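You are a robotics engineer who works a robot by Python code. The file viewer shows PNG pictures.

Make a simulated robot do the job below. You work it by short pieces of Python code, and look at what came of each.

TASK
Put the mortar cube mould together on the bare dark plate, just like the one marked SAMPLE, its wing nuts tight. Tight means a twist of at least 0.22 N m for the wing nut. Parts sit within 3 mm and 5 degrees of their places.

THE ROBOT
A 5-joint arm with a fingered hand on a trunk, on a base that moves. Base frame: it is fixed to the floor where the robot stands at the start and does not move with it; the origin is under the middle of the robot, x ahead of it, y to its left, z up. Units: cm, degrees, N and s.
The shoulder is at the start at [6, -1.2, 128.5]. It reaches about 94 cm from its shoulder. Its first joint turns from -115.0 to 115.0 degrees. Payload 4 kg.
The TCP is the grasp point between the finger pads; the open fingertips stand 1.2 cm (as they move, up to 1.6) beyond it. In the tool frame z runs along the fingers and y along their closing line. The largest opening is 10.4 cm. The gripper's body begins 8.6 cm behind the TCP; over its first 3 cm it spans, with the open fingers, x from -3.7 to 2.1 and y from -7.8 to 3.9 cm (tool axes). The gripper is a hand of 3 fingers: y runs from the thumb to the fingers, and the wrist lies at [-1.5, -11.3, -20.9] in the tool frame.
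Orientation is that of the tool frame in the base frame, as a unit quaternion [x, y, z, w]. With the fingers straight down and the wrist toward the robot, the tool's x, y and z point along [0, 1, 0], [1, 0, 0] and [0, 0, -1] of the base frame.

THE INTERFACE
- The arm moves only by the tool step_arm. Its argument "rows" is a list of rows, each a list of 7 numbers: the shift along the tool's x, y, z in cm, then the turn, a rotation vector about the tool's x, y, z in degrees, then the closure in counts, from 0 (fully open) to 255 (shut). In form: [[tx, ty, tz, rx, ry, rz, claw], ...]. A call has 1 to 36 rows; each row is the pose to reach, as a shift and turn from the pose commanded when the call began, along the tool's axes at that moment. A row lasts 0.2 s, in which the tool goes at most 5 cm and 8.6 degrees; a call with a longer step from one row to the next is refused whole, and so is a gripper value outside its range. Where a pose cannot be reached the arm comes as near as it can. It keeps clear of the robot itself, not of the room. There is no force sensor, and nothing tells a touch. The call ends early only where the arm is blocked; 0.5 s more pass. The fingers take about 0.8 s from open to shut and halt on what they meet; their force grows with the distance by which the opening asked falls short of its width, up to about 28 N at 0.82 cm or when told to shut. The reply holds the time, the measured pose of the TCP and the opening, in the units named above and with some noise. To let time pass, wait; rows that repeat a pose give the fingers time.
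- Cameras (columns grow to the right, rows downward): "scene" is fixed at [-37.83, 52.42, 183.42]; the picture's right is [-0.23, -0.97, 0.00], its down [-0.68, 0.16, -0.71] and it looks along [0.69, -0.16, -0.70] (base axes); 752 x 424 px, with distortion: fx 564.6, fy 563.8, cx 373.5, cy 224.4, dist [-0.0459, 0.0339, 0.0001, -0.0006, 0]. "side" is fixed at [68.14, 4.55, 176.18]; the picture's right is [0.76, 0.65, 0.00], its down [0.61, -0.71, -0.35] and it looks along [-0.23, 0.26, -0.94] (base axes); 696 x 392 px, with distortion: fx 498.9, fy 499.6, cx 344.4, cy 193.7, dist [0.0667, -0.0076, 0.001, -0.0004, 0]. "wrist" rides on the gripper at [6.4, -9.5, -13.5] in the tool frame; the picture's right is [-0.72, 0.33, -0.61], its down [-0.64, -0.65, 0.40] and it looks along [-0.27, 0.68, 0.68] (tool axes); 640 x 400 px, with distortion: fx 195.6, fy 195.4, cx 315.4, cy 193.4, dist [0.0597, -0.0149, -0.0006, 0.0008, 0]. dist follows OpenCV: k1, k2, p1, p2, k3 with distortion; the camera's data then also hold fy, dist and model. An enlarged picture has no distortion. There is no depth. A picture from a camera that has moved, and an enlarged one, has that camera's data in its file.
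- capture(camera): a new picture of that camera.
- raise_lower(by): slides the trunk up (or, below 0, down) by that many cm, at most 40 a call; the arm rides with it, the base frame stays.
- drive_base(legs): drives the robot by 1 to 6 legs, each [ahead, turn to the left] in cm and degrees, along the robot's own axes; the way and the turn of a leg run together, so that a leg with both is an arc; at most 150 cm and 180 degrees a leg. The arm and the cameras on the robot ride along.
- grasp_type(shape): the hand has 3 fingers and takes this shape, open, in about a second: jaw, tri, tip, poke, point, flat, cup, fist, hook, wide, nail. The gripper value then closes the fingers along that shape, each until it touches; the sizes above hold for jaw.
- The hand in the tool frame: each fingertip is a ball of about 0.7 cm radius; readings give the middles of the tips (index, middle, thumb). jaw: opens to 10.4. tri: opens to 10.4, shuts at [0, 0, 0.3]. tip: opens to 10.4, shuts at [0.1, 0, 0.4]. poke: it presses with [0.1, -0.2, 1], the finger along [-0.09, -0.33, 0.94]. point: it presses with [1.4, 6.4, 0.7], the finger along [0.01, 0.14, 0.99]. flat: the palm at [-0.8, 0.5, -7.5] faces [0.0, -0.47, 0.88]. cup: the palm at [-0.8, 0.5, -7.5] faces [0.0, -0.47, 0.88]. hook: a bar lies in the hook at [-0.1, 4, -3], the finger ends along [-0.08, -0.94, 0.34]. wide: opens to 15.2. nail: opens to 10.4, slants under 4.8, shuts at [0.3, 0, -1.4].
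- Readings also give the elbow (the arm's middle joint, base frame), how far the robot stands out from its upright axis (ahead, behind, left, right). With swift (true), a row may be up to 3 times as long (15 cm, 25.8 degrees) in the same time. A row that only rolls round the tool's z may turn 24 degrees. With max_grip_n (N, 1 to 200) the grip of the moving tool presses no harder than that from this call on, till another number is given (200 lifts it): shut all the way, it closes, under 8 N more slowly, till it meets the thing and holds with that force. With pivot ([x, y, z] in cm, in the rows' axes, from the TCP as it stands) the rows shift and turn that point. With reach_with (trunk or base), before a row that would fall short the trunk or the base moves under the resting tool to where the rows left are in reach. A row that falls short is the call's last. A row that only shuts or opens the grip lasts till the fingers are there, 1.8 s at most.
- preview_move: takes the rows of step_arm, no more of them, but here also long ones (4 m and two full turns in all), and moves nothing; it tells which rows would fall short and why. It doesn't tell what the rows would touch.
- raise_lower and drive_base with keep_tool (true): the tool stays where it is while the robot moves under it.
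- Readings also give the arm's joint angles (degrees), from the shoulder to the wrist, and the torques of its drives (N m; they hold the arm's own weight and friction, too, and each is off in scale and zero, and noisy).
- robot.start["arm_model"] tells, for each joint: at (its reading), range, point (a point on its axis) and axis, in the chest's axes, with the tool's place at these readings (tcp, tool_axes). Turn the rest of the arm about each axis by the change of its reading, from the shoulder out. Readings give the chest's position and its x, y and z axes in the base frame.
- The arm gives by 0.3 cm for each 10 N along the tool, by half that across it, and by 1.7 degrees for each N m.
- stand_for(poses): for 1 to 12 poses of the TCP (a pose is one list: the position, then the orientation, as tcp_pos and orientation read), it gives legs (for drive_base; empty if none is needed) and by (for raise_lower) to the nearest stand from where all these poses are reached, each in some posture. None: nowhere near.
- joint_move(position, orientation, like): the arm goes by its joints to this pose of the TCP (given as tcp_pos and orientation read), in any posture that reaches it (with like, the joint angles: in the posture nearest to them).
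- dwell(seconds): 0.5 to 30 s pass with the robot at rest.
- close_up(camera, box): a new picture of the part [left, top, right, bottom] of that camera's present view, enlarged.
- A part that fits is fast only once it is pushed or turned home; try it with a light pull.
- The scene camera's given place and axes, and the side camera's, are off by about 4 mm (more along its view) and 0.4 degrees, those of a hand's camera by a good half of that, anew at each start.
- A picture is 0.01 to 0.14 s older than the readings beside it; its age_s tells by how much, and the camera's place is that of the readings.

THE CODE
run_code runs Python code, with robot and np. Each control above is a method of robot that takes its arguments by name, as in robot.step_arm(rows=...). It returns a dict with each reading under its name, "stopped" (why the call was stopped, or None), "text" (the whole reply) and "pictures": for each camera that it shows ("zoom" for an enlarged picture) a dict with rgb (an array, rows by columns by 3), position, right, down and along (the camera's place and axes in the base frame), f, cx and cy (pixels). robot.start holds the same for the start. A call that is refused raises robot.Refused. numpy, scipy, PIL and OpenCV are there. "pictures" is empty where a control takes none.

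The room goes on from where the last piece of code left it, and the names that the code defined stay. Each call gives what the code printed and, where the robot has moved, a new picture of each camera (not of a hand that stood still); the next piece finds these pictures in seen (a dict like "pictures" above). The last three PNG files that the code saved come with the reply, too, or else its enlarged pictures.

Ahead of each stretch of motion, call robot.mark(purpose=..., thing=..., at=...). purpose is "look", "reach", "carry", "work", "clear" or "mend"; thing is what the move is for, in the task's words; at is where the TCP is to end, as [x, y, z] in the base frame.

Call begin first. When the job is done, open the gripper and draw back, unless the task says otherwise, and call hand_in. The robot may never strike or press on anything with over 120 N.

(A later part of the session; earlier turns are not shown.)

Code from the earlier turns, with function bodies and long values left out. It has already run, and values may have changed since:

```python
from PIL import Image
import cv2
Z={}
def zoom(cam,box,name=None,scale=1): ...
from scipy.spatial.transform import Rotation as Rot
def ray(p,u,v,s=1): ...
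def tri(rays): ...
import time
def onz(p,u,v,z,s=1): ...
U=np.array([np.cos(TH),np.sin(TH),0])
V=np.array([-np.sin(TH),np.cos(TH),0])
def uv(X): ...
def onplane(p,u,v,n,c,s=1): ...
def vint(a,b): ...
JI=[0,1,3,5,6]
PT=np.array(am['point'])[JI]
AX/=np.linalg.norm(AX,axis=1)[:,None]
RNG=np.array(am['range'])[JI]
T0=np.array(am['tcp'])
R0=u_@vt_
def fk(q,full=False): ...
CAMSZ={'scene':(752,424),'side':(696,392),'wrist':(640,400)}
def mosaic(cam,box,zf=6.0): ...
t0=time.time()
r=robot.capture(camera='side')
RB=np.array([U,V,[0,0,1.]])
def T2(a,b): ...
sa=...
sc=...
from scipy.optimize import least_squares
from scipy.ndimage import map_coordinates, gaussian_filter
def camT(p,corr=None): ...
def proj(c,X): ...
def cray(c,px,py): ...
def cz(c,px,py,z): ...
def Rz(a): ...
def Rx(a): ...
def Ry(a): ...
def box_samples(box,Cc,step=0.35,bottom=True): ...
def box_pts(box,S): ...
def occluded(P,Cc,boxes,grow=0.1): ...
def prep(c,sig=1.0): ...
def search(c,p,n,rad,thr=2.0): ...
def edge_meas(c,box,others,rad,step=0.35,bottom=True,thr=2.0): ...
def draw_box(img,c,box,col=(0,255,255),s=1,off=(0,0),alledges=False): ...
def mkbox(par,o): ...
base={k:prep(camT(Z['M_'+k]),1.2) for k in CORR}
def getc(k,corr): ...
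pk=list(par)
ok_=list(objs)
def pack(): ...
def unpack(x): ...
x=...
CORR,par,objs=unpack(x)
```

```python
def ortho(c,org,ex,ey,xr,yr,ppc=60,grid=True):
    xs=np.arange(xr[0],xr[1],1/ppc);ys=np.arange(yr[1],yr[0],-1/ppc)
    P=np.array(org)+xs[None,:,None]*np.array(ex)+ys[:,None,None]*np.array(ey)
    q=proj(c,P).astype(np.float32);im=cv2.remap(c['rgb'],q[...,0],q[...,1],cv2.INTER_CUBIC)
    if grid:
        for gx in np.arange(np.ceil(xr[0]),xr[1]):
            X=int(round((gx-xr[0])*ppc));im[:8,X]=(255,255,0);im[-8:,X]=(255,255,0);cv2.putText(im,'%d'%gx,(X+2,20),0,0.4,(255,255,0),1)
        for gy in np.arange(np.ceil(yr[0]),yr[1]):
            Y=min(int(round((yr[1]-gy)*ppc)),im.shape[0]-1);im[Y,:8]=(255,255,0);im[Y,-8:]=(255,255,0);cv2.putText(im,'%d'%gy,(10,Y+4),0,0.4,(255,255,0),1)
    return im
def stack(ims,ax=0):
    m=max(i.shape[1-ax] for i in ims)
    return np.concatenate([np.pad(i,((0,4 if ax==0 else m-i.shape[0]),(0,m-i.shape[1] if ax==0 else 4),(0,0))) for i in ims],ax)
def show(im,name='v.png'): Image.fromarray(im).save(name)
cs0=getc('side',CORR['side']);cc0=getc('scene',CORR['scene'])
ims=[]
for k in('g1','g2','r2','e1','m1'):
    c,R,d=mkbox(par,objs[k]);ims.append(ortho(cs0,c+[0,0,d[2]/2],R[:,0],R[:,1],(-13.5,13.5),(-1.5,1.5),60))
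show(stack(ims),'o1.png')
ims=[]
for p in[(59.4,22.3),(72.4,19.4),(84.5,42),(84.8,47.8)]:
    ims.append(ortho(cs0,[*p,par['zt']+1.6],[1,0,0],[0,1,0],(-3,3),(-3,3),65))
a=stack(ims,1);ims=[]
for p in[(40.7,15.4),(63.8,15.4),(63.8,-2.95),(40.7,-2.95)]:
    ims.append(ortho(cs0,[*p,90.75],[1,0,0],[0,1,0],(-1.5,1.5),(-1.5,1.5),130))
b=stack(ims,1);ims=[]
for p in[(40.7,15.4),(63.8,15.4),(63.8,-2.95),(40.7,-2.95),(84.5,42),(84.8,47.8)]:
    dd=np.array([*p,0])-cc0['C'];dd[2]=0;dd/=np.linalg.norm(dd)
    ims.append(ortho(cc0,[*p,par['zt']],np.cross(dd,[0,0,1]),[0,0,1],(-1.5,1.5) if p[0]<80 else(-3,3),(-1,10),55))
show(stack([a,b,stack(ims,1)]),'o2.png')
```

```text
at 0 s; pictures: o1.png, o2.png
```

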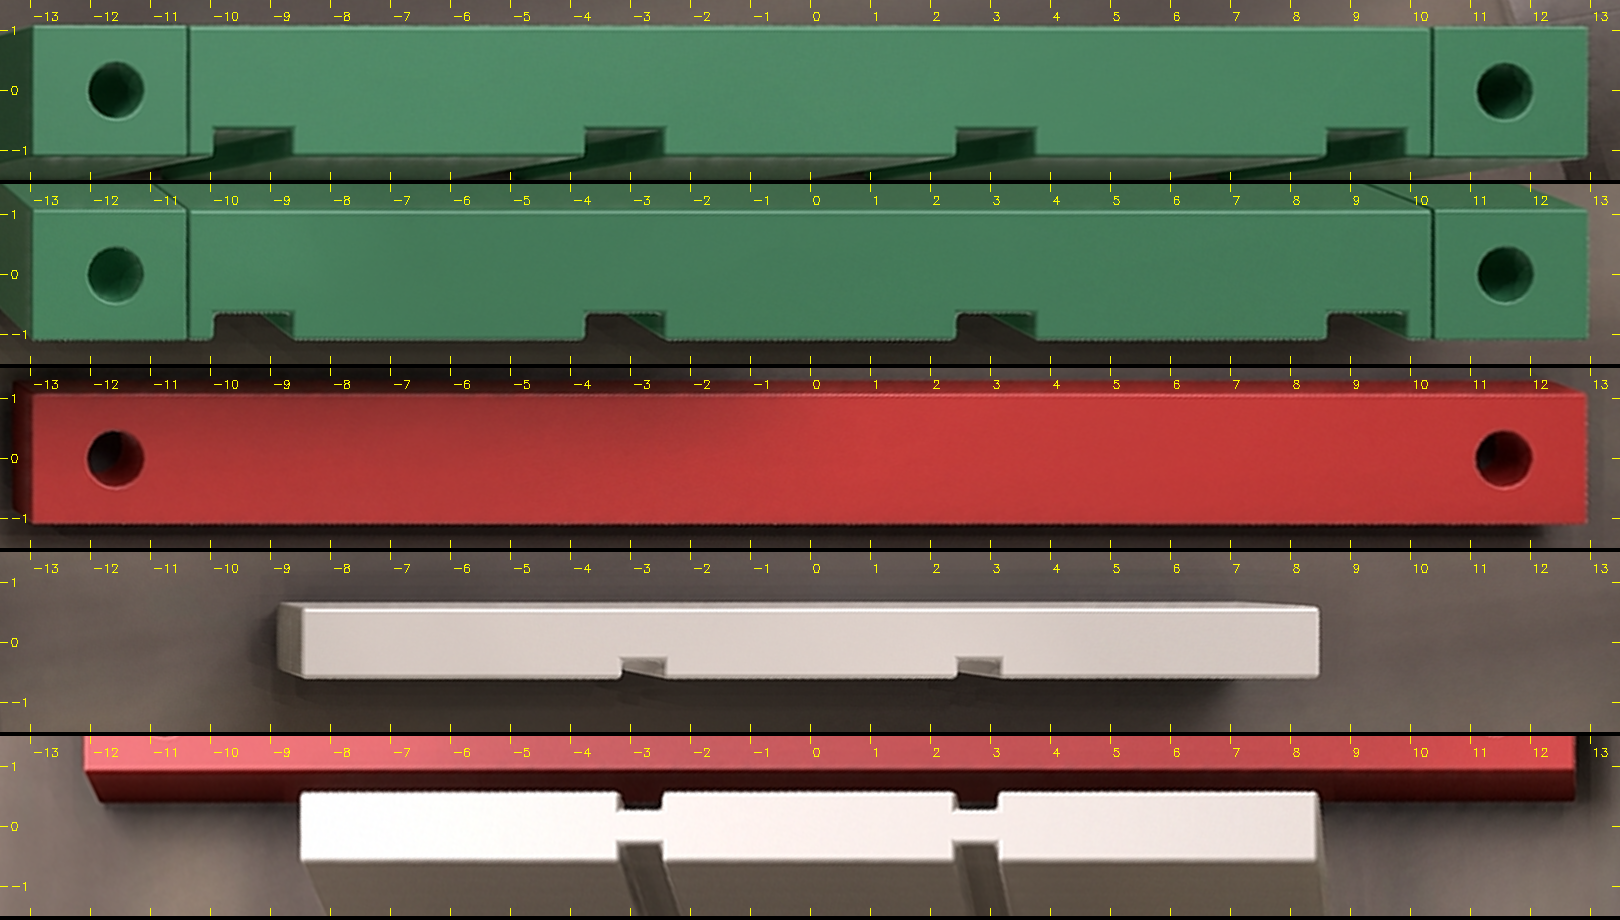

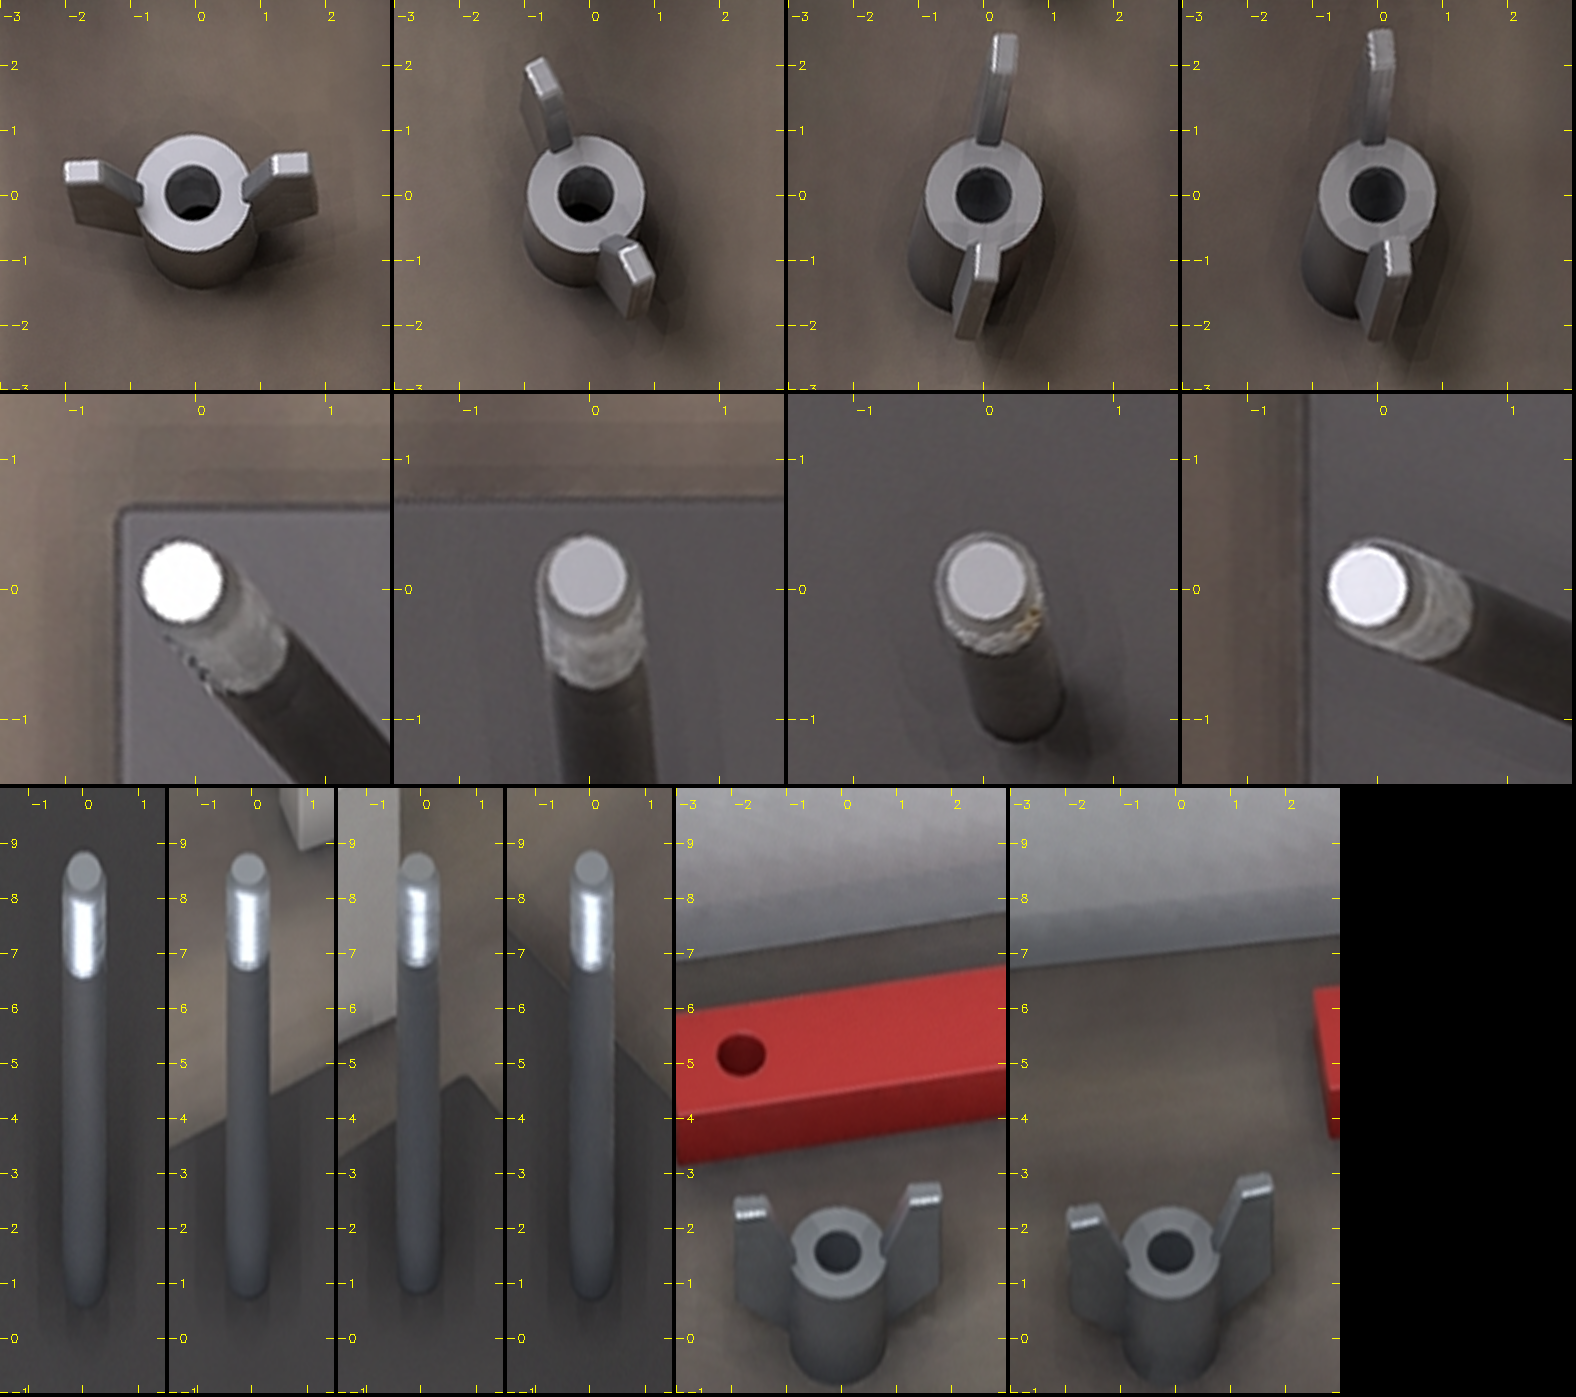

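```python
from scipy.optimize import brentq
L1,L2=34.1416,35.6624
WT=R0.T@(PT[3]-T0); RT=R0.T@AX[4]; RT[0]=0; RT/=np.linalg.norm(RT)
_p,_R,_pts=fk([0,90,2,0,0],True)
A1=np.degrees(np.arctan2(_pts[2][0]-6,_pts[2][2]))-90
A2=np.degrees(np.arctan2(*( _pts[3]-_pts[2])[[0,2]]))-92
_r=_R@RT;A3=np.degrees(np.arctan2(_r[0],_r[2]))-92
print(A1,A2,A3,_R@np.array([1,0,0]))
# hand frame at azimuth 0, roll axis straight down (alpha=0), roll=0
RH0=Ry(180-92-A3)@_R
def handR(az,al,ro): return Rz(az)@Ry(-al)@RH0@Rot.from_rotvec(RT*np.radians(ro)).as_matrix()
class St:  # stand: J1 axis (u,v), heading, shoulder height
    def __init__(s,u,v,h=0,z=147.4): s.J=np.array([u,v,z],float);s.h=h
    def __repr__(s): return 'St(%.2f,%.2f,h=%.2f,z=%.1f)'%(s.J[0],s.J[1],s.h,s.J[2])
def cfg2pose(st,p,al,ro):
    d=np.array(p,float)-st.J;off=-(handR(0,al,ro)@WT)[1];rho=np.hypot(d[0],d[1])
    az=np.degrees(np.arctan2(d[1],d[0])-np.arcsin(np.clip(off/rho,-1,1)))
    return handR(az,al,ro),az
def cfg2q(st,p,al,ro):
    R,az=cfg2pose(st,p,al,ro);w=Rz(-az)@(np.array(p)+R@WT-st.J);D=np.hypot(w[0],w[2])
    if D>L1+L2 or D<5: return None
    t=np.degrees(np.arctan2(w[0],w[2]))%360
    a1=t-np.degrees(np.arccos((L1**2+D*D-L2**2)/(2*L1*D)));a2=t+np.degrees(np.arccos((L2**2+D*D-L1**2)/(2*L2*D)))
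    q2=a1-A1;q3=a2-A2-q2;q4=180-al-A3-q2-q3
    return np.array([-((az-st.h+180)%360-180),q2,q3,q4,ro])
def plan_res(st,p,R):
    d=np.array(p)-st.J;r=R@RT;w=d+R@WT
    return (w[0]*r[1]-w[1]*r[0])/np.hypot(r[0],r[1])
def pose2cfg(st,p,R):
    d=np.array(p)-st.J;az=np.degrees(np.arctan2(d[1],d[0]));al=ro=0
    for _ in range(30):
        r=Rz(-az)@R@RT;al=np.degrees(np.arctan2(r[0],-r[2]))
        M=handR(az,al,0).T@R;qq=Rot.from_matrix(M).as_quat();ro=(np.degrees(2*np.arctan2(qq[:3]@RT,qq[3]))+180)%360-180
        _,az=cfg2pose(st,p,al,ro)
    return al,ro
def ang(Ra,Rb): return np.degrees(np.linalg.norm(Rot.from_matrix(Ra.T@Rb).as_rotvec()))
def GR(yaw,phi,beta=0):
    """closing line (thumb->fingers) at azimuth yaw, lean phi about it (phi>0: the wrist leans to the tool's +x side), pitch beta"""
    R=np.array([[0,1,0],[1,0,0],[0,0,-1.]]).T
    return Rz(yaw)@Ry(beta)@R@Ry(-phi)
def solve_phi(st,p,yaw,beta=0,lo=-70,hi=70): return brentq(lambda f:plan_res(st,p,GR(yaw,f,beta)),lo,hi)
def solve_u(v,p,R): return brentq(lambda u:plan_res(St(u,v),p,R),-300,300)
def desc(st,p,R):
    al,ro=pose2cfg(st,p,R);q=cfg2q(st,p,al,ro);R2,az=cfg2pose(st,p,al,ro);w=np.array(p)+R@WT
    return 'al %.0f ro %.0f q %s wrist %s wrad %.1f err %.2f'%(al,ro,None if q is None else q.round(0),w.round(1),(Rz(-az)@(w-st.J))[0],ang(R,R2))
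def st_from(r):
    ca=np.array(r['chest axes']);J=RB@(np.array(r['chest position'])+ca.T@np.array([6,-0.01,0.01]));x=RB@ca[0]
    return St(J[0],J[1],np.degrees(np.arctan2(x[1],x[0])),J[2])
def pose_from(r): return RB@np.array(r['tcp_pos'],float),RB@Rot.from_quat(r['orientation']).as_matrix()
st0=st_from(robot.start);p_,R_=pose_from(robot.start);print(st0,desc(st0,p_,R_),robot.start['joint angles'])
TESTS=[]
def test(name,v,p,yaw,phi,dz=(0,8)):
    R=GR(yaw,phi);u=solve_u(v,p,R);st=St(u,v)
    for d in dz:
        pp=np.array(p)+[0,0,d];print(name,'phi',phi,st,desc(st,pp,R));TESTS.append((name,st,pp,R))
test('gL flip',0.3,(52.25,15.45,86.3),-90,35)
test('gR flip',12.3,(52.25,-2.9,86.3),90,-40)
test('g1 pick',12.3,(73.46,37.06,85.4),-17.5,-40,(0,))
test('m1 place',12.3,(49.15,6.25,86.8),0,23,(0,6))
test('m1 pick',12.3,(53.2,37.9,85.9),90,23,(0,))
test('d far face',12.3,(58.45,3.45,87),-90,-45,(0,6))
test('d mid face',12.3,(52.25,3.45,87),-90,-29,(0,6))
test('d near face',12.3,(46.05,3.45,87),-90,-20,(0,6))
test('d near edge',12.3,(46.05,9.05,88.5),0,17,(0,5))
test('d mid edge',12.3,(52.25,9.05,88.5),0,14,(0,5))
test('d near9 face',12.3,(46.05,9.05,87),-90,-20,(0,6))
test('d mid9 face',12.3,(52.25,9.05,87),-90,-35,(0,6))
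def chk(st,p,R):
    M=Rz(st0.h-st.h);pp=M@(p-st.J)+st0.J;RR=M@R
    r=robot.stand_for(poses=[list(RB.T@pp)+list(Rot.from_matrix(RB.T@RR).as_quat())]);return r['text']
for n,st,p,R in TESTS: print(n,p[2],chk(st,p,R))
```

```text
6.267585489750246 -6.029055415624214 -0.00955073946924756 [-0.  1.  0.]
St(5.35,-2.70,h=-15.51,z=128.4) al 94 ro 6 q [  -4.  148.   53. -115.    6.] wrist [10.8 -3.9 63.2] wrad 5.5 err 0.17 [-4.0, 148.3, 0.0, 52.6, 0.0, -115.0, 5.7]
gL flip phi 35 St(42.85,0.30,h=0.00,z=147.4) al -49 ro 131 q [-53.  96.  90.  43. 131.] wrist [ 63.   26.8 104.3] wrad 33.3 err 0.00
gL flip phi 35 St(42.85,0.30,h=0.00,z=147.4) al -49 ro 131 q [-53.  83. 105.  42. 131.] wrist [ 63.   26.8 112.3] wrad 33.3 err 0.00
gR flip phi -40 St(44.21,12.30,h=0.00,z=147.4) al -52 ro -126 q [  50.  102.   81.   50. -126.] wrist [ 66.9 -14.2 101.4] wrad 34.9 err 0.00
gR flip phi -40 St(44.21,12.30,h=0.00,z=147.4) al -52 ro -126 q [  50.   88.   97.   48. -126.] wrist [ 66.9 -14.2 109.4] wrad 34.9 err 0.00
g1 pick phi -40 St(24.63,12.30,h=0.00,z=147.4) al 52 ro 54 q [-23. 103.  75. -51.  54.] wrist [ 58.2  26.5 100.5] wrad 36.5 err 0.00
m1 place phi 23 St(39.23,12.30,h=0.00,z=147.4) al 43 ro -35 q [  27.  120.  121. -103.  -35.] wrist [ 37.8  13.  106.6] wrad -1.6 err 0.00
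m1 place phi 23 St(39.23,12.30,h=0.00,z=147.4) al 43 ro -35 q [  27.  114.  133. -109.  -35.] wrist [ 37.8  13.  112.6] wrad -1.6 err 0.00
m1 pick phi 23 St(39.02,12.30,h=0.00,z=147.4) al 43 ro -35 q [-63. 101. 113. -76. -35.] wrist [ 46.4  26.6 105.7] wrad 16.1 err 0.00
d far face phi -45 St(44.93,12.30,h=0.00,z=147.4) al 56 ro 59 q [  47.  129.  108. -112.   59.] wrist [ 42.6  14.8 100.7] wrad -3.4 err 0.00
d far face phi -45 St(44.93,12.30,h=0.00,z=147.4) al 56 ro 59 q [  47.  123.  121. -119.   59.] wrist [ 42.6  14.8 106.7] wrad -3.4 err 0.00
d mid face phi -29 St(42.40,12.30,h=0.00,z=147.4) al 46 ro 43 q [  57.  124.  116. -106.   43.] wrist [ 40.8  14.8 104.6] wrad -3.0 err 0.00
d mid face phi -29 St(42.40,12.30,h=0.00,z=147.4) al 46 ro 43 q [  57.  118.  128. -112.   43.] wrist [ 40.8  14.8 110.6] wrad -3.0 err 0.00
d near face phi -20 St(38.61,12.30,h=0.00,z=147.4) al 41 ro 31 q [  66.  122.  120. -103.   31.] wrist [ 37.5  14.8 106.1] wrad -2.7 err 0.00
d near face phi -20 St(38.61,12.30,h=0.00,z=147.4) al 41 ro 31 q [  66.  116.  131. -109.   31.] wrist [ 37.5  14.8 112.1] wrad -2.7 err 0.00
d near edge phi 17 St(38.38,12.30,h=0.00,z=147.4) al 40 ro -27 q [  21.  121.  125. -107.  -27.] wrist [ 34.7  13.7 108.9] wrad -4.0 err 0.00
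d near edge phi 17 St(38.38,12.30,h=0.00,z=147.4) al 40 ro -27 q [  21.  117.  135. -112.  -27.] wrist [ 34.7  13.7 113.9] wrad -4.0 err 0.00
d mid edge phi 14 St(42.00,12.30,h=0.00,z=147.4) al 39 ro -23 q [  18.  117.  126. -102.  -23.] wrist [ 40.9  12.7 109.2] wrad -1.2 err 0.00
d mid edge phi 14 St(42.00,12.30,h=0.00,z=147.4) al 39 ro -23 q [  18.  112.  135. -106.  -23.] wrist [ 40.9  12.7 114.2] wrad -1.2 err 0.00
d near9 face phi -20 St(41.16,12.30,h=0.00,z=147.4) al 41 ro 31 q [  66.  131.  118. -111.   31.] wrist [ 37.5  20.4 106.1] wrad -8.9 err 0.00
d near9 face phi -20 St(41.16,12.30,h=0.00,z=147.4) al 41 ro 31 q [  66.  127.  130. -118.   31.] wrist [ 37.5  20.4 112.1] wrad -8.9 err 0.00
d mid9 face phi -35 St(45.18,12.30,h=0.00,z=147.4) al 49 ro 49 q [  53.  136.  111. -116.   49.] wrist [ 39.   20.4 103.3] wrad -10.2 err 0.00
d mid9 face phi -35 St(45.18,12.30,h=0.00,z=147.4) al 49 ro 49 q [  53.  131.  123. -124.   49.] wrist [ 39.   20.4 109.3] wrad -10.2 err 0.00
gL flip 86.3 legs: []
by: 0.0
gL flip 94.3 legs: []
by: 0.0
gR flip 86.3 legs: []
by: -10.0
gR flip 94.3 legs: []
by: 0.0
g1 pick 85.4 legs: []
by: -10.0
m1 place 86.8 legs: []
by: 0.0
m1 place 92.8 legs: []
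by: 0.0
m1 pick 85.9 legs: []
by: 0.0
d far face 87.0 legs: []
by: 0.0
d far face 93.0 legs: []
by: 10.0
d mid face 87.0 legs: []
by: 0.0
d mid face 93.0 legs: []
by: 0.0
d near face 87.0 legs: []
by: 0.0
d near face 93.0 legs: []
by: 0.0
d near edge 88.5 legs: []
by: 0.0
d near edge 93.5 legs: []
by: 0.0
d mid edge 88.5 legs: []
by: 0.0
d mid edge 93.5 legs: []
by: 0.0
d near9 face 87.0 legs: []
by: 0.0
d near9 face 93.0 legs: []
by: 10.0
d mid9 face 87.0 legs: [[0.0, -45.0], [-10.61, 0.0], [0.0, 75.0]]
by: 0.0
d mid9 face 93.0 legs: [[0.0, -45.0], [-10.61, 0.0], [0.0, 75.0]]
by: 0.0
at 0 s; pictures: scene, wrist, side
```

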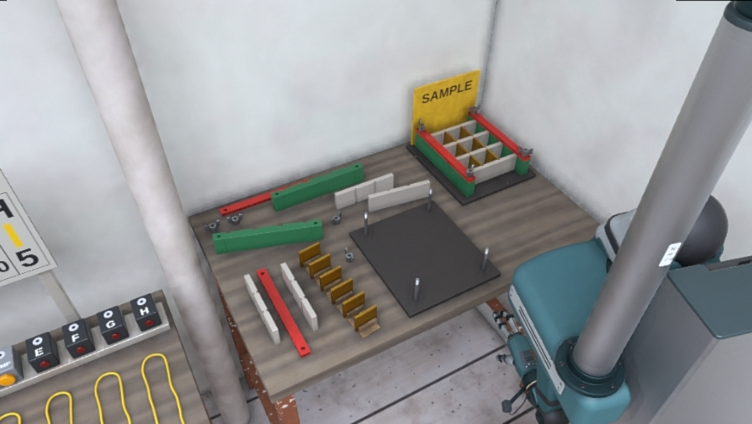

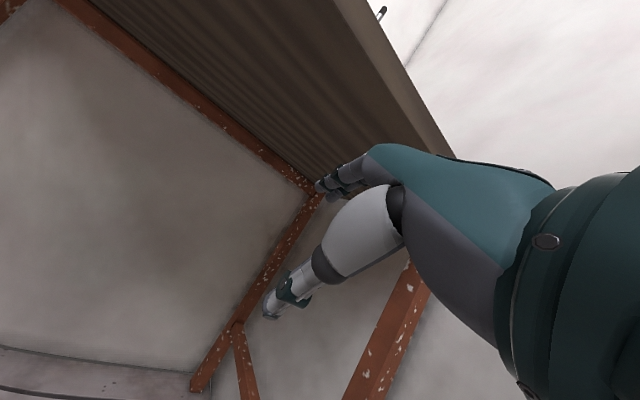

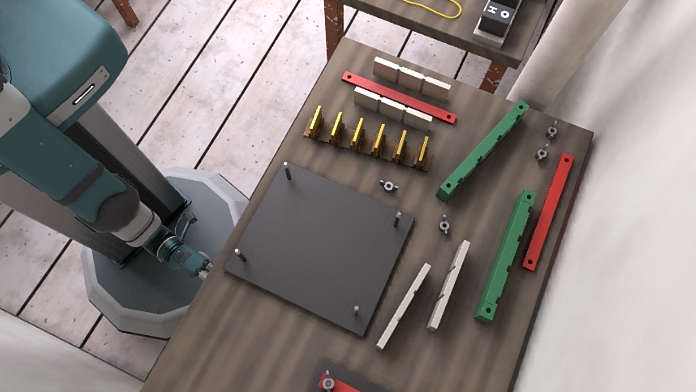

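```python
ZT=par['zt'];ZP=ZT+par['pH'];ZS=90.72
STUD={'A':np.array([40.63,15.42]),'B':np.array([63.79,15.48]),'C':np.array([63.82,-2.88]),'D':np.array([40.67,-2.94])}
NUT={'n1':(59.36,22.33),'n2':(72.35,19.43),'n3':(84.5,42.0),'n4':(84.8,47.8)}
I3=np.eye(3)
BOX={k:mkbox(par,objs[k]) for k in objs}
def AB(u0,u1,v0,v1,z0,z1): return np.array([u0+u1,v0+v1,z0+z1])/2,I3,(u1-u0,v1-v0,z1-z0)
ENV={'table':AB(35.4,92.9,-39.6,52.3,77.5,ZT),'backwall':AB(93.7,110,-60,100,0,250),'rwall':AB(-100,100,-60,-41,0,250),
 'sample':AB(62.5,91,-37,-13,ZT,93.0),'sign':AB(88,91,-36,-13,ZT,104),'pillar':AB(72,84,55,67,0,250),'t2':AB(18,74,64,150,70,92),
 'rack':(np.array([51.55,29.5,ZT+0.9]),Rz(7.4),(27,5.4,1.8))}
for k,s in STUD.items(): ENV['stud'+k]=AB(s[0]-.4,s[0]+.4,s[1]-.4,s[1]+.4,ZP,ZS)
NB={k:AB(s[0]-1.5,s[0]+1.5,s[1]-1.5,s[1]+1.5,ZT,ZT+2.5) for k,s in NUT.items()}
def seg(a,b,r0,r1,n): return [(*(np.array(a)*(1-t)+np.array(b)*t),r0*(1-t)+r1*t) for t in np.linspace(0,1,n)]
def hand_spheres(w):
    h=w/2+0.7;S=[];ky=3.1+0.31*w
    for xt,xb in((0.6,1.2),(-1.1,-1.7)):
        S+=seg((xt,h,0.35),((xt+xb)/2,ky,-4.2),0.72,1.05,6)+seg(((xt+xb)/2,ky,-4.2),(xb,2.6,-8.6),1.05,1.2,5)
    S+=seg((0,-h,0.25),(0,-3.9-0.18*w,-5.2),0.75,1.15,7)+seg((0,-3.9-0.18*w,-5.2),(-0.2,-5.2,-10.5),1.3,2.3,4)
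    S+=seg((-0.8,1.0,-10.6),(-1.2,-4,-12.5),2.8,3.2,4)+seg((-1.5,-5.8,-13.5),tuple(WT),4.2,5.2,5)
    S+=[(6.6,-10.2,-14.2,2.2)]
    return np.array(S)
def sdbox(P,b):
    c,R,d=b;q=np.abs((P-c)@R)-np.array(d)/2;return np.linalg.norm(np.maximum(q,0),axis=1)+np.minimum(q.max(1),0)
def box_cloud(d,step=0.8):
    g=[np.linspace(-x/2,x/2,max(2,int(np.ceil(x/step))+1)) for x in d];P=np.stack(np.meshgrid(*g,indexing='ij'),-1).reshape(-1,3)
    return P[(np.abs(np.abs(P)-np.array(d)/2)<1e-6).any(1)]
HELD=None  # (name, centre in tool, R in tool, dims)
def clear(st,poses,ws,skip=(),thr=1.5):
    W={**ENV,**BOX,**NB};out={}
    W['column']=(np.array([*(st.J[:2]+Rz(st.h)[:2,:2]@[-17,0]),70]),Rz(st.h),(9.8,27,140))
    for i,((p,R),w) in enumerate(zip(poses,ws)):
        S=hand_spheres(w);P=p+S[:,:3]@R.T
        if HELD: Q=p+(HELD[1]+box_cloud(HELD[3])@HELD[2].T)@R.T
        for k,b in W.items():
            if k in skip or(HELD and k==HELD[0]):continue
            dd=sdbox(P,b)-S[:,3];j=dd.argmin()
            if dd[j]<thr and dd[j]<out.get(k,(99,))[0]: out[k]=(round(float(dd[j]),2),i,int(j))
            if HELD:
                d2=sdbox(Q,b).min()
                if d2<thr and d2<out.get('held-'+k,(99,))[0]: out['held-'+k]=(round(float(d2),2),i)
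    return out
def w2c(w): return float(np.clip(255*(1-w/10.4),0,255))
class S_: pass
S=S_();S.r=robot.start;S.st=st0;S.p,S.R=pose_from(robot.start);S.c=0.0;S.log=[]
def upd(r):
    S.r=r;S.st=st_from(r);S.p,S.R=pose_from(r);S.log.append({k:v for k,v in r.items() if k not in('pictures',)})
    if r.get('stopped'): print('STOPPED:',r['stopped'])
def info():
    r=S.r;print('t',r['time_s'],S.st,'p',S.p,'al,ro',np.round(pose2cfg(S.st,S.p,S.R),1),'planres %.2f'%plan_res(S.st,S.p,S.R),'w',r['grip_width'],'q',np.array(r['joint angles'])[JI],'tq',np.array(r['joint torques'])[JI],'tips',np.array(r['fingertips']).ravel())
def smooth(W,blend):
    W=[np.array(w,float) for w in W];out=[W[0]]
    wt=np.array([1,1,1,.4,.4,0])
    for i in range(1,len(W)-1):
        a,b,c=W[i-1],W[i],W[i+1];la=np.linalg.norm((b-a)*wt);lc=np.linalg.norm((c-b)*wt)
        bl=blend[i-1] if np.ndim(blend) else blend
        pa=b+(a-b)*min(.5,bl/max(la,1e-6));pc=b+(c-b)*min(.5,bl/max(lc,1e-6))
        out+=[(1-t)**2*pa+2*t*(1-t)*b+t*t*pc for t in np.linspace(0,1,13)]
    out.append(W[-1]);D=[]
    for a,b in zip(out[:-1],out[1:]):
        n=max(1,int(np.linalg.norm((b-a)*wt)/0.4));D+=[a+(b-a)*t for t in np.arange(n)/n]
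    return np.array(D+[out[-1]])
def timed(n_poses,v,wv,dense_c=None):
    ds=[max(np.linalg.norm(b[0]-a[0])/v,ang(a[1],b[1])/wv,1e-4) for a,b in zip(n_poses[:-1],n_poses[1:])]
    s=np.r_[0,np.cumsum(ds)];L=s[-1];ra=2.0
    n=max(2,int(np.ceil(L+ra)));t=np.arange(n)+.5
    sp=np.minimum(1,np.minimum(t,n-t)/ra);sp=sp/sp.sum()*L
    return np.interp(np.cumsum(sp),s,np.arange(len(s)))
def plan(wps,v=3.2,wv=7,blend=4,st=None,start=None):
    """wps: (p, alpha, roll, closure or None)"""
    st=st or S.st
    if start is None: start=[*S.p,*pose2cfg(st,S.p,S.R),S.c]
    W=[list(start)]
    for p,al,ro,c in wps: W.append([*p,al,ro,W[-1][5] if c is None else c])
    D=smooth(W,blend);P=[(d[:3],cfg2pose(st,d[:3],d[3],d[4])[0]) for d in D]
    idx=timed(P,v,wv);X=np.stack([np.interp(idx,np.arange(len(D)),D[:,k]) for k in range(6)],1)
    return [(x[:3],cfg2pose(st,x[:3],x[3],x[4])[0],x[5]) for x in X]
def check(tr,st=None,skip=(),thr=1.5,w=None):
    st=st or S.st;qs=[cfg2q(st,p,*pose2cfg(st,p,R)) for p,R,c in tr]
    if any(q is None for q in qs): print('OUT OF REACH');return False
    qs=np.array(qs);ok=(qs>=RNG[:,0]).all() and(qs<=RNG[:,1]).all()
    cl=clear(st,[(p,R) for p,R,c in tr],[max(10.4*(1-c/255),w or 0) for p,R,c in tr],skip,thr)
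    print(len(tr),'rows q',qs.min(0).round(),qs.max(0).round(),'OK' if ok else 'LIMIT',cl);return ok
def run(tr,ref=None,**kw):
    p0,R0_=ref if ref else(S.p,S.R)
    nch=int(np.ceil(len(tr)/36));sz=int(np.ceil(len(tr)/nch))
    for i in range(0,len(tr),sz):
        ch=tr[i:i+sz]
        rows=[[*map(float,R0_.T@(p-p0)),*map(float,np.degrees(Rot.from_matrix(R0_.T@R).as_rotvec())),float(round(c))] for p,R,c in ch]
        r=robot.step_arm(rows=rows,**kw);upd(r);S.c=ch[-1][2];p0,R0_=ch[-1][:2];S.tgt=(p0,R0_)
        if r['stopped'] or 'short' in r['text']: print(r['text']);return r
    print('err p',S.p-p0,'rot',np.degrees(Rot.from_matrix(S.R@R0_.T).as_rotvec()));return r
def mark(purpose,thing,p): robot.mark(purpose=purpose,thing=thing,at=[float(round(x,1)) for x in RB.T@np.array(p,float)])
def base_pose(r=None):
    x,y,h=(r or S.r)['robot x, y, heading'];b=RB@np.array([x,y,0]);return np.array([b[0],b[1],h-15.5])
def arc(b,a,t):
    h=np.radians(b[2]);tt=np.radians(t);ch=a*np.sinc(tt/2/np.pi)
    return np.array([b[0]+ch*np.cos(h+tt/2),b[1]+ch*np.sin(h+tt/2),b[2]+t])
def s_legs(goal,f=0.5,b=None):
    b=base_pose() if b is None else b
    sol=least_squares(lambda x:arc(arc(b,x[0]*f,x[1]),x[0]*(1-f),x[2])-np.array(goal),[goal[0]-b[0],0,0]).x
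    return [[float(sol[0]*f),float(sol[1])],[float(sol[0]*(1-f)),float(sol[2])]]
cp=[robot.capture(camera='wrist')['pictures']['wrist'] for _ in range(4)]
print([ (c['position'],c['along']) for c in cp])
tr=plan([((27,-5.5,63),70,3,100),((23,-4,78),40,10,147)]);check(tr,thr=5)
print(s_legs([20,0.3,0],0.35))
show(np.zeros((8,8,3),np.uint8))
```

```text
[(array([18.11,  7.92, 61.5 ]), array([ 0.96, -0.21,  0.18])), (array([18.11,  7.92, 61.5 ]), array([ 0.96, -0.21,  0.18])), (array([18.11,  7.92, 61.5 ]), array([ 0.96, -0.21,  0.18])), (array([18.11,  7.92, 61.5 ]), array([ 0.96, -0.21,  0.18]))]
11 rows q [  -4.   98.   57. -116.    4.] [ -4. 147. 140. -98.  10.] LIMIT {}
[[7.242888666608032, 30.077535863458003], [13.45107895227206, -14.577535863458001]]
at 0 s; pictures: v.png
```

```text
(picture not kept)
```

```python
tr=plan([((27,-5.5,61),64,3,100),((23,-4,78),40,10,147)],v=3.5)
if check(tr,thr=5):
    mark('reach','green side wall',(84.5,18.7,85.8))
    run(tr);info()
    upd(robot.raise_lower(by=S.r['trunk travel left (down, up)'][1]-0.3));info();print(S.r['trunk travel left (down, up)'],S.r['stands out'])
```

```text
12 rows q [  -4.   98.   56. -115.    4.] [ -4. 147. 140. -98.  10.] LIMIT {}
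at 0 s; pictures: none, as the robot has not moved
```

```python
tr=plan([((27,-5.5,60),62,3,100),((23,-4,78),40,10,147)],v=3.5)
print([cfg2q(S.st,p,*pose2cfg(S.st,p,R))[3].round(1) for p,R,c in tr])
RNG[3]=[-115.3,115.3]
if check(tr,thr=5):
    mark('reach','green side wall',(84.5,18.7,85.8))
    run(tr);info()
    upd(robot.raise_lower(by=S.r['trunk travel left (down, up)'][1]-0.3));info();print(S.r['trunk travel left (down, up)'],S.r['stands out'])
```

```text
[np.float64(-115.2), np.float64(-114.6), np.float64(-112.8), np.float64(-110.0), np.float64(-106.7), np.float64(-104.2), np.float64(-104.1), np.float64(-103.7), np.float64(-102.7), np.float64(-100.9), np.float64(-99.0), np.float64(-98.2)]
12 rows q [  -4.   98.   56. -115.    4.] [ -4. 147. 140. -98.  10.] OK {}
err p [ 0.04 -0.01  0.12] rot [-0.02 -0.01  0.03]
t 2.9 St(5.36,-2.69,h=-15.51,z=128.4) p [23.04 -4.01 78.12] al,ro [40.   9.9] planres 0.02 w 4.39 q [ -4.5  98.3 140.2 -98.6  10. ] tq [-0.62 -7.81  5.2  -0.75  0.15] tips [ 0.65  2.82  0.24 -1.03  3.01  0.32  0.01 -2.86  0.36]
t 5.7 St(5.43,-2.81,h=-15.51,z=147.3) p [22.96 -4.04 96.98] al,ro [40.  10.1] planres -0.05 w 4.32 q [ -4.6  98.2 140.2 -98.4  10. ] tq [-0.38 -8.49  5.73 -0.8   0.11] tips [ 0.62  2.85  0.35 -1.08  2.92  0.37  0.01 -3.01  0.26]
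[-98.7, 0.3] [46.2, 28.6, 32.6, 32.6]
at 6 s; pictures: scene, wrist, side
```

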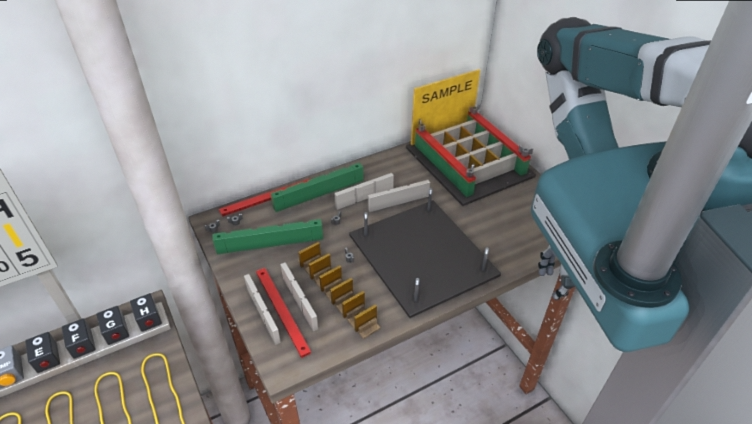

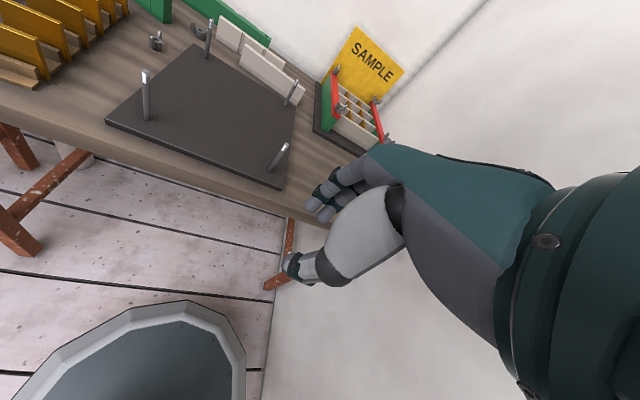

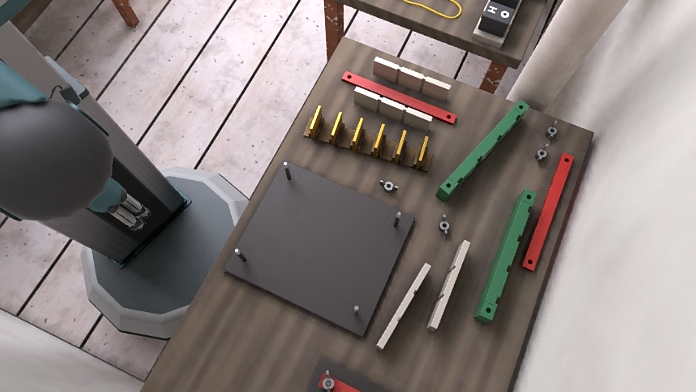

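```python
VIEWS=[]
def wview(box=(0,0,430,400),zf=2.5,keep=True):
    m=mosaic('wrist',list(box),zf);m['boxes']=dict(BOX);m['held']=HELD;m['w']=S.r['grip_width'];m['r']=S.log[-1]
    if keep: VIEWS.append(m)
    return m
m=wview()
c=camT(m);im=c['rgb'].copy()
for k in BOX: draw_box(im,c,BOX[k])
for b in [AB(39,43,46.9,50.8,0,77),AB(39,43,-38.2,-34.3,0,77)]: draw_box(im,c,b,(255,0,255))
bp=base_pose()
for rr,z in((29.6,15),(32.6,0)):
    P=np.array([[bp[0]+rr*np.cos(a),bp[1]+rr*np.sin(a),z] for a in np.radians(np.arange(-75,106,30)+bp[2])]);P=P[(P-c['C'])@c['R'][2]>3]
    cv2.polylines(im,[proj(c,P).astype(np.int32)],False,(255,255,0),1)
show(im);print(im.shape)
cc=camT(robot.capture(camera='scene')['pictures']['scene'],CORR['scene'])
z_=camT(zoom('scene',[470,280,600,410],'leg'),CORR['scene']);im=z_['rgb'].copy();draw_box(im,z_,AB(39,43,-38.2,-34.3,0,77),(255,0,255));show(im,'v2.png')
```

```text
(988, 1127, 3)
at 6 s; pictures: v.png, leg.png, v2.png
```

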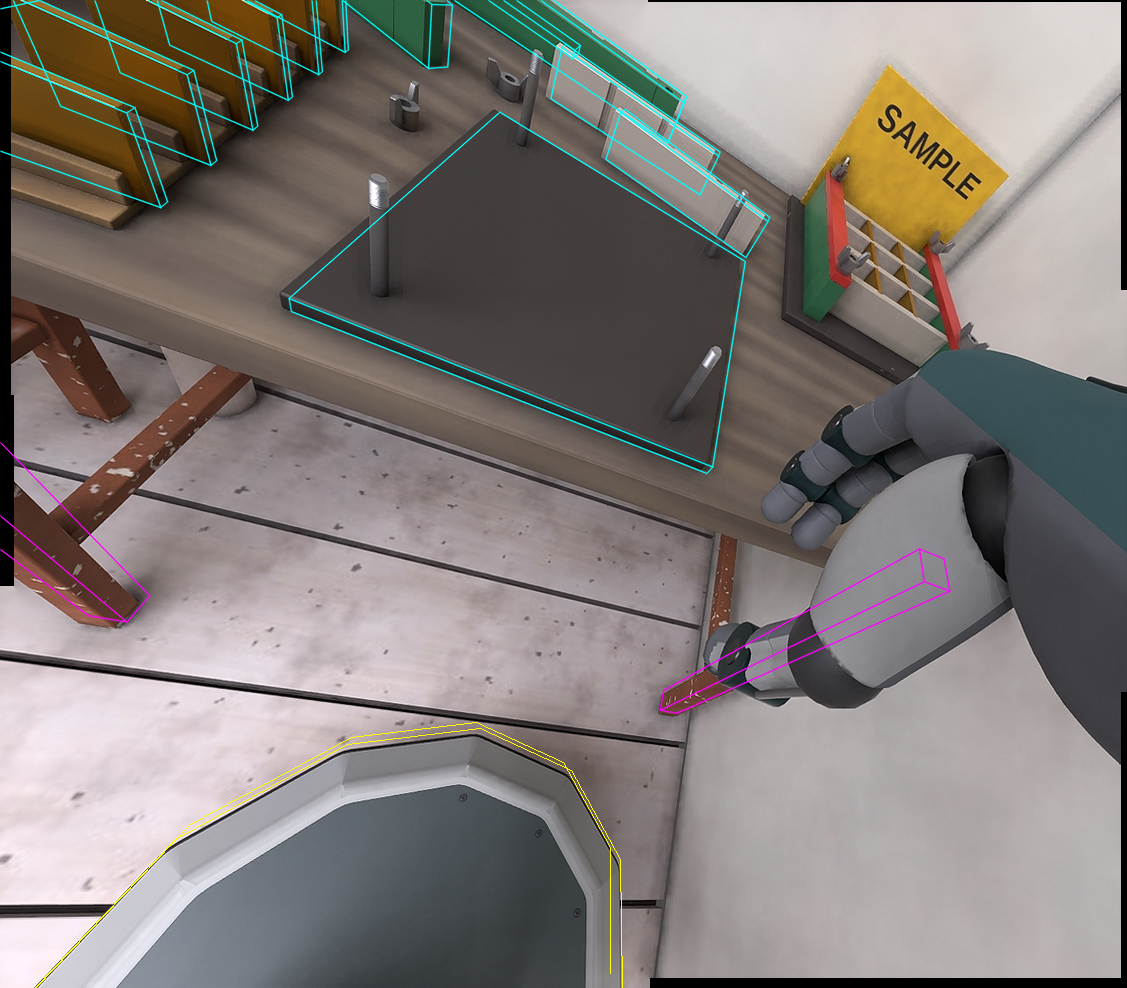

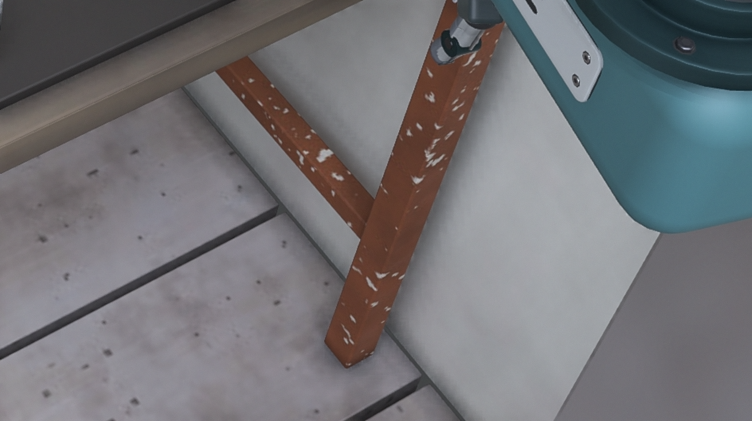

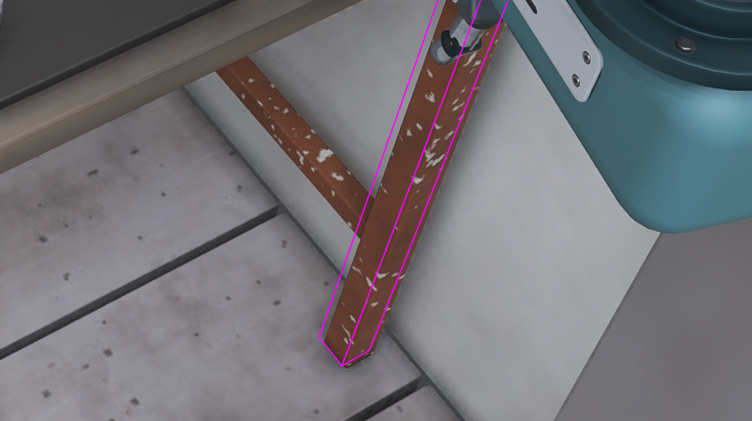

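```python
legs=s_legs([21,0.2,0],0.35);print(legs)
upd(robot.drive_base(legs=legs));info();print(base_pose());print(S.r['text'])
m=wview()
```

```text
[[7.588355306957958, 29.12171553550951], [14.092659855779065, -13.621715535509509]]
t 9.0 St(27.40,0.16,h=-0.61,z=147.3) p [44.57  3.49 97.03] al,ro [40.  10.2] planres -0.09 w 4.32 q [ -4.5  98.2 140.3 -98.5  10. ] tq [-0.29 -8.71  5.24 -0.66  0.08] tips [ 0.62  2.85  0.35 -1.08  2.92  0.37  0.01 -3.01  0.26]
[21.33  0.07 -0.7 ]
time_s: 9.0
tcp_pos: [42.02, 15.27, 97.03]
orientation: [0.632, 0.773, 0.053, -0.029]
grip_width: 4.32
shape: jaw
fingertips: [[0.62, 2.85, 0.35], [-1.08, 2.92, 0.37], [0.01, -3.01, 0.26]]
joint angles: [-4.5, 98.2, 0.0, 140.3, 0.0, -98.5, 10.0]
joint torques: [-0.29, -8.71, -0.12, 5.24, -0.04, -0.66, 0.08]
elbow: [57.53, 18.54, 139.13]
trunk travel left (down, up): [-98.6, 0.4]
robot x, y, heading: [20.54, 5.77, 14.8]
stands out: [46.1, 28.6, 32.6, 32.6]
chest position: [20.56, 5.94, 147.27]
chest axes: [[0.9664, 0.257, 0.0004], [-0.257, 0.9664, -0.0002], [-0.0004, 0.0001, 1.0]]
at 9 s; pictures: scene, wrist, side, 111_zoom.png, 112_zoom.png, 113_zoom.png
```

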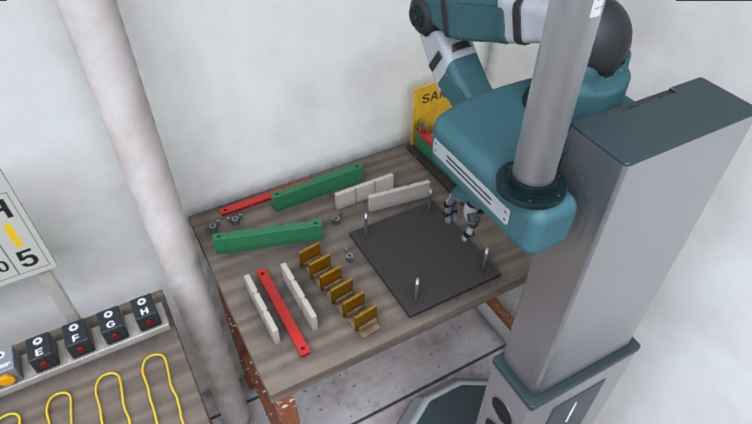

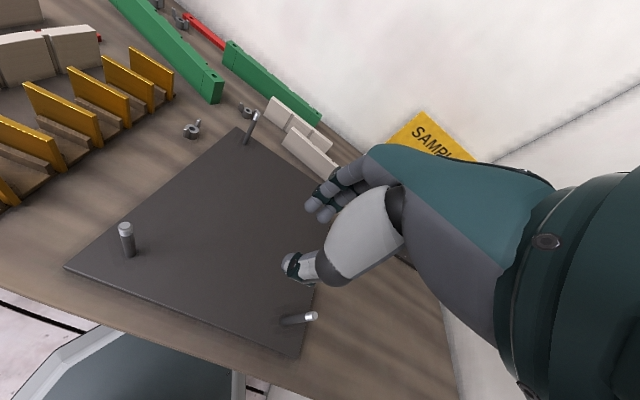

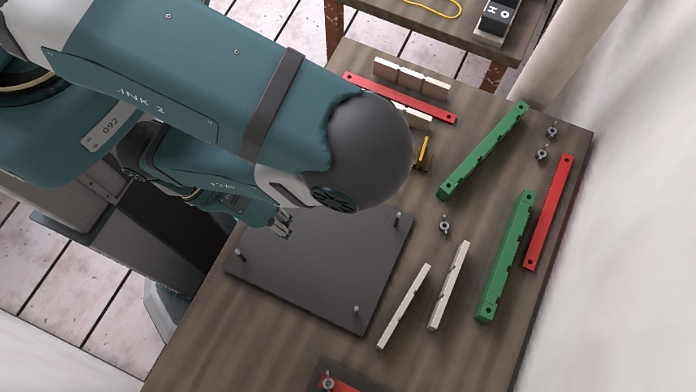

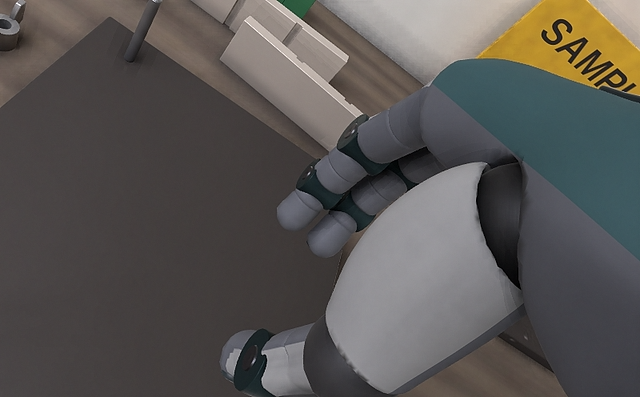

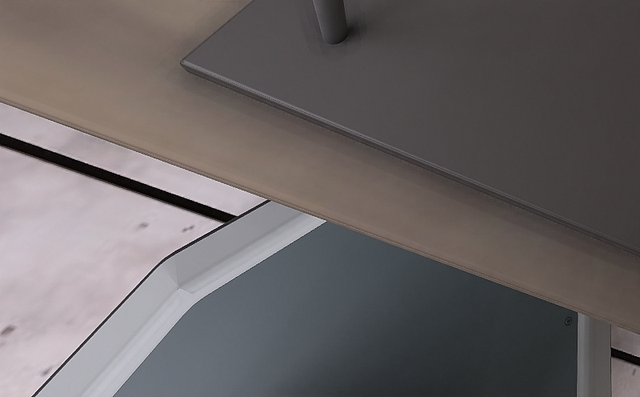

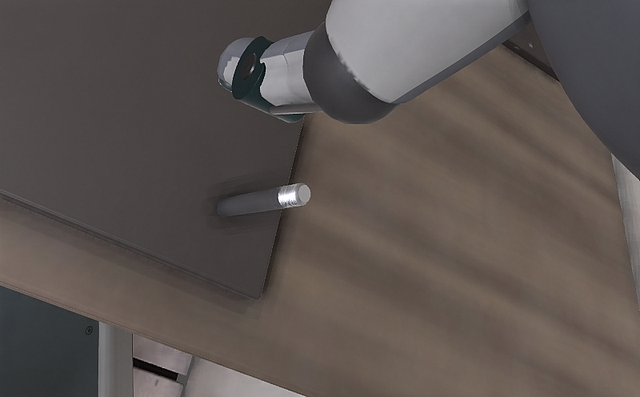

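```python
def blank(): show(np.zeros((4,4,3),np.uint8))
TIP=np.array([0,0,0.3])
c,R,d=BOX['g2'];yaw=objs['g2'][3]-90
tip=np.array([c[0],c[1],ZT+4.9-1.7])
phi=solve_phi(S.st,tip,yaw);Rg=GR(yaw,phi);pg=tip-Rg@TIP;print(phi,desc(S.st,pg,Rg))
ph=pg+[0,0,4.5];al,ro=pose2cfg(S.st,ph,Rg)
tr=plan([((80,17,96),al,ro,147),(ph,al,ro,147)],v=3.8)
if check(tr,thr=2):
    run(tr);info();m=wview()
    c=camT(m);im=c['rgb'].copy()
    for k in BOX: draw_box(im,c,BOX[k])
    show(im)
```

```text
-11.748327047821837 al 39 ro 19 q [-16.  99.  63. -20.  19.] wrist [ 73.2  12.8 105.8] wrad 47.5 err 0.03
14 rows q [-16.  76.  73. -97.  10.] [ -5.  97. 140. -22.  19.] OK {}
err p [-0.08  0.07  0.06] rot [ 0.    0.09 -0.03]
t 12.3 St(27.47,0.21,h=-0.62,z=147.3) p [84.45 18.71 90.23] al,ro [38.5 19.1] planres -0.05 w 4.32 q [-16.1  90.4  73.1 -22.   19.1] tq [ -0.14 -15.31  -4.55  -0.71   0.09] tips [ 0.62  2.85  0.35 -1.08  2.92  0.37  0.01 -3.01  0.26]
at 12 s; pictures: scene, wrist, side, v.png
```

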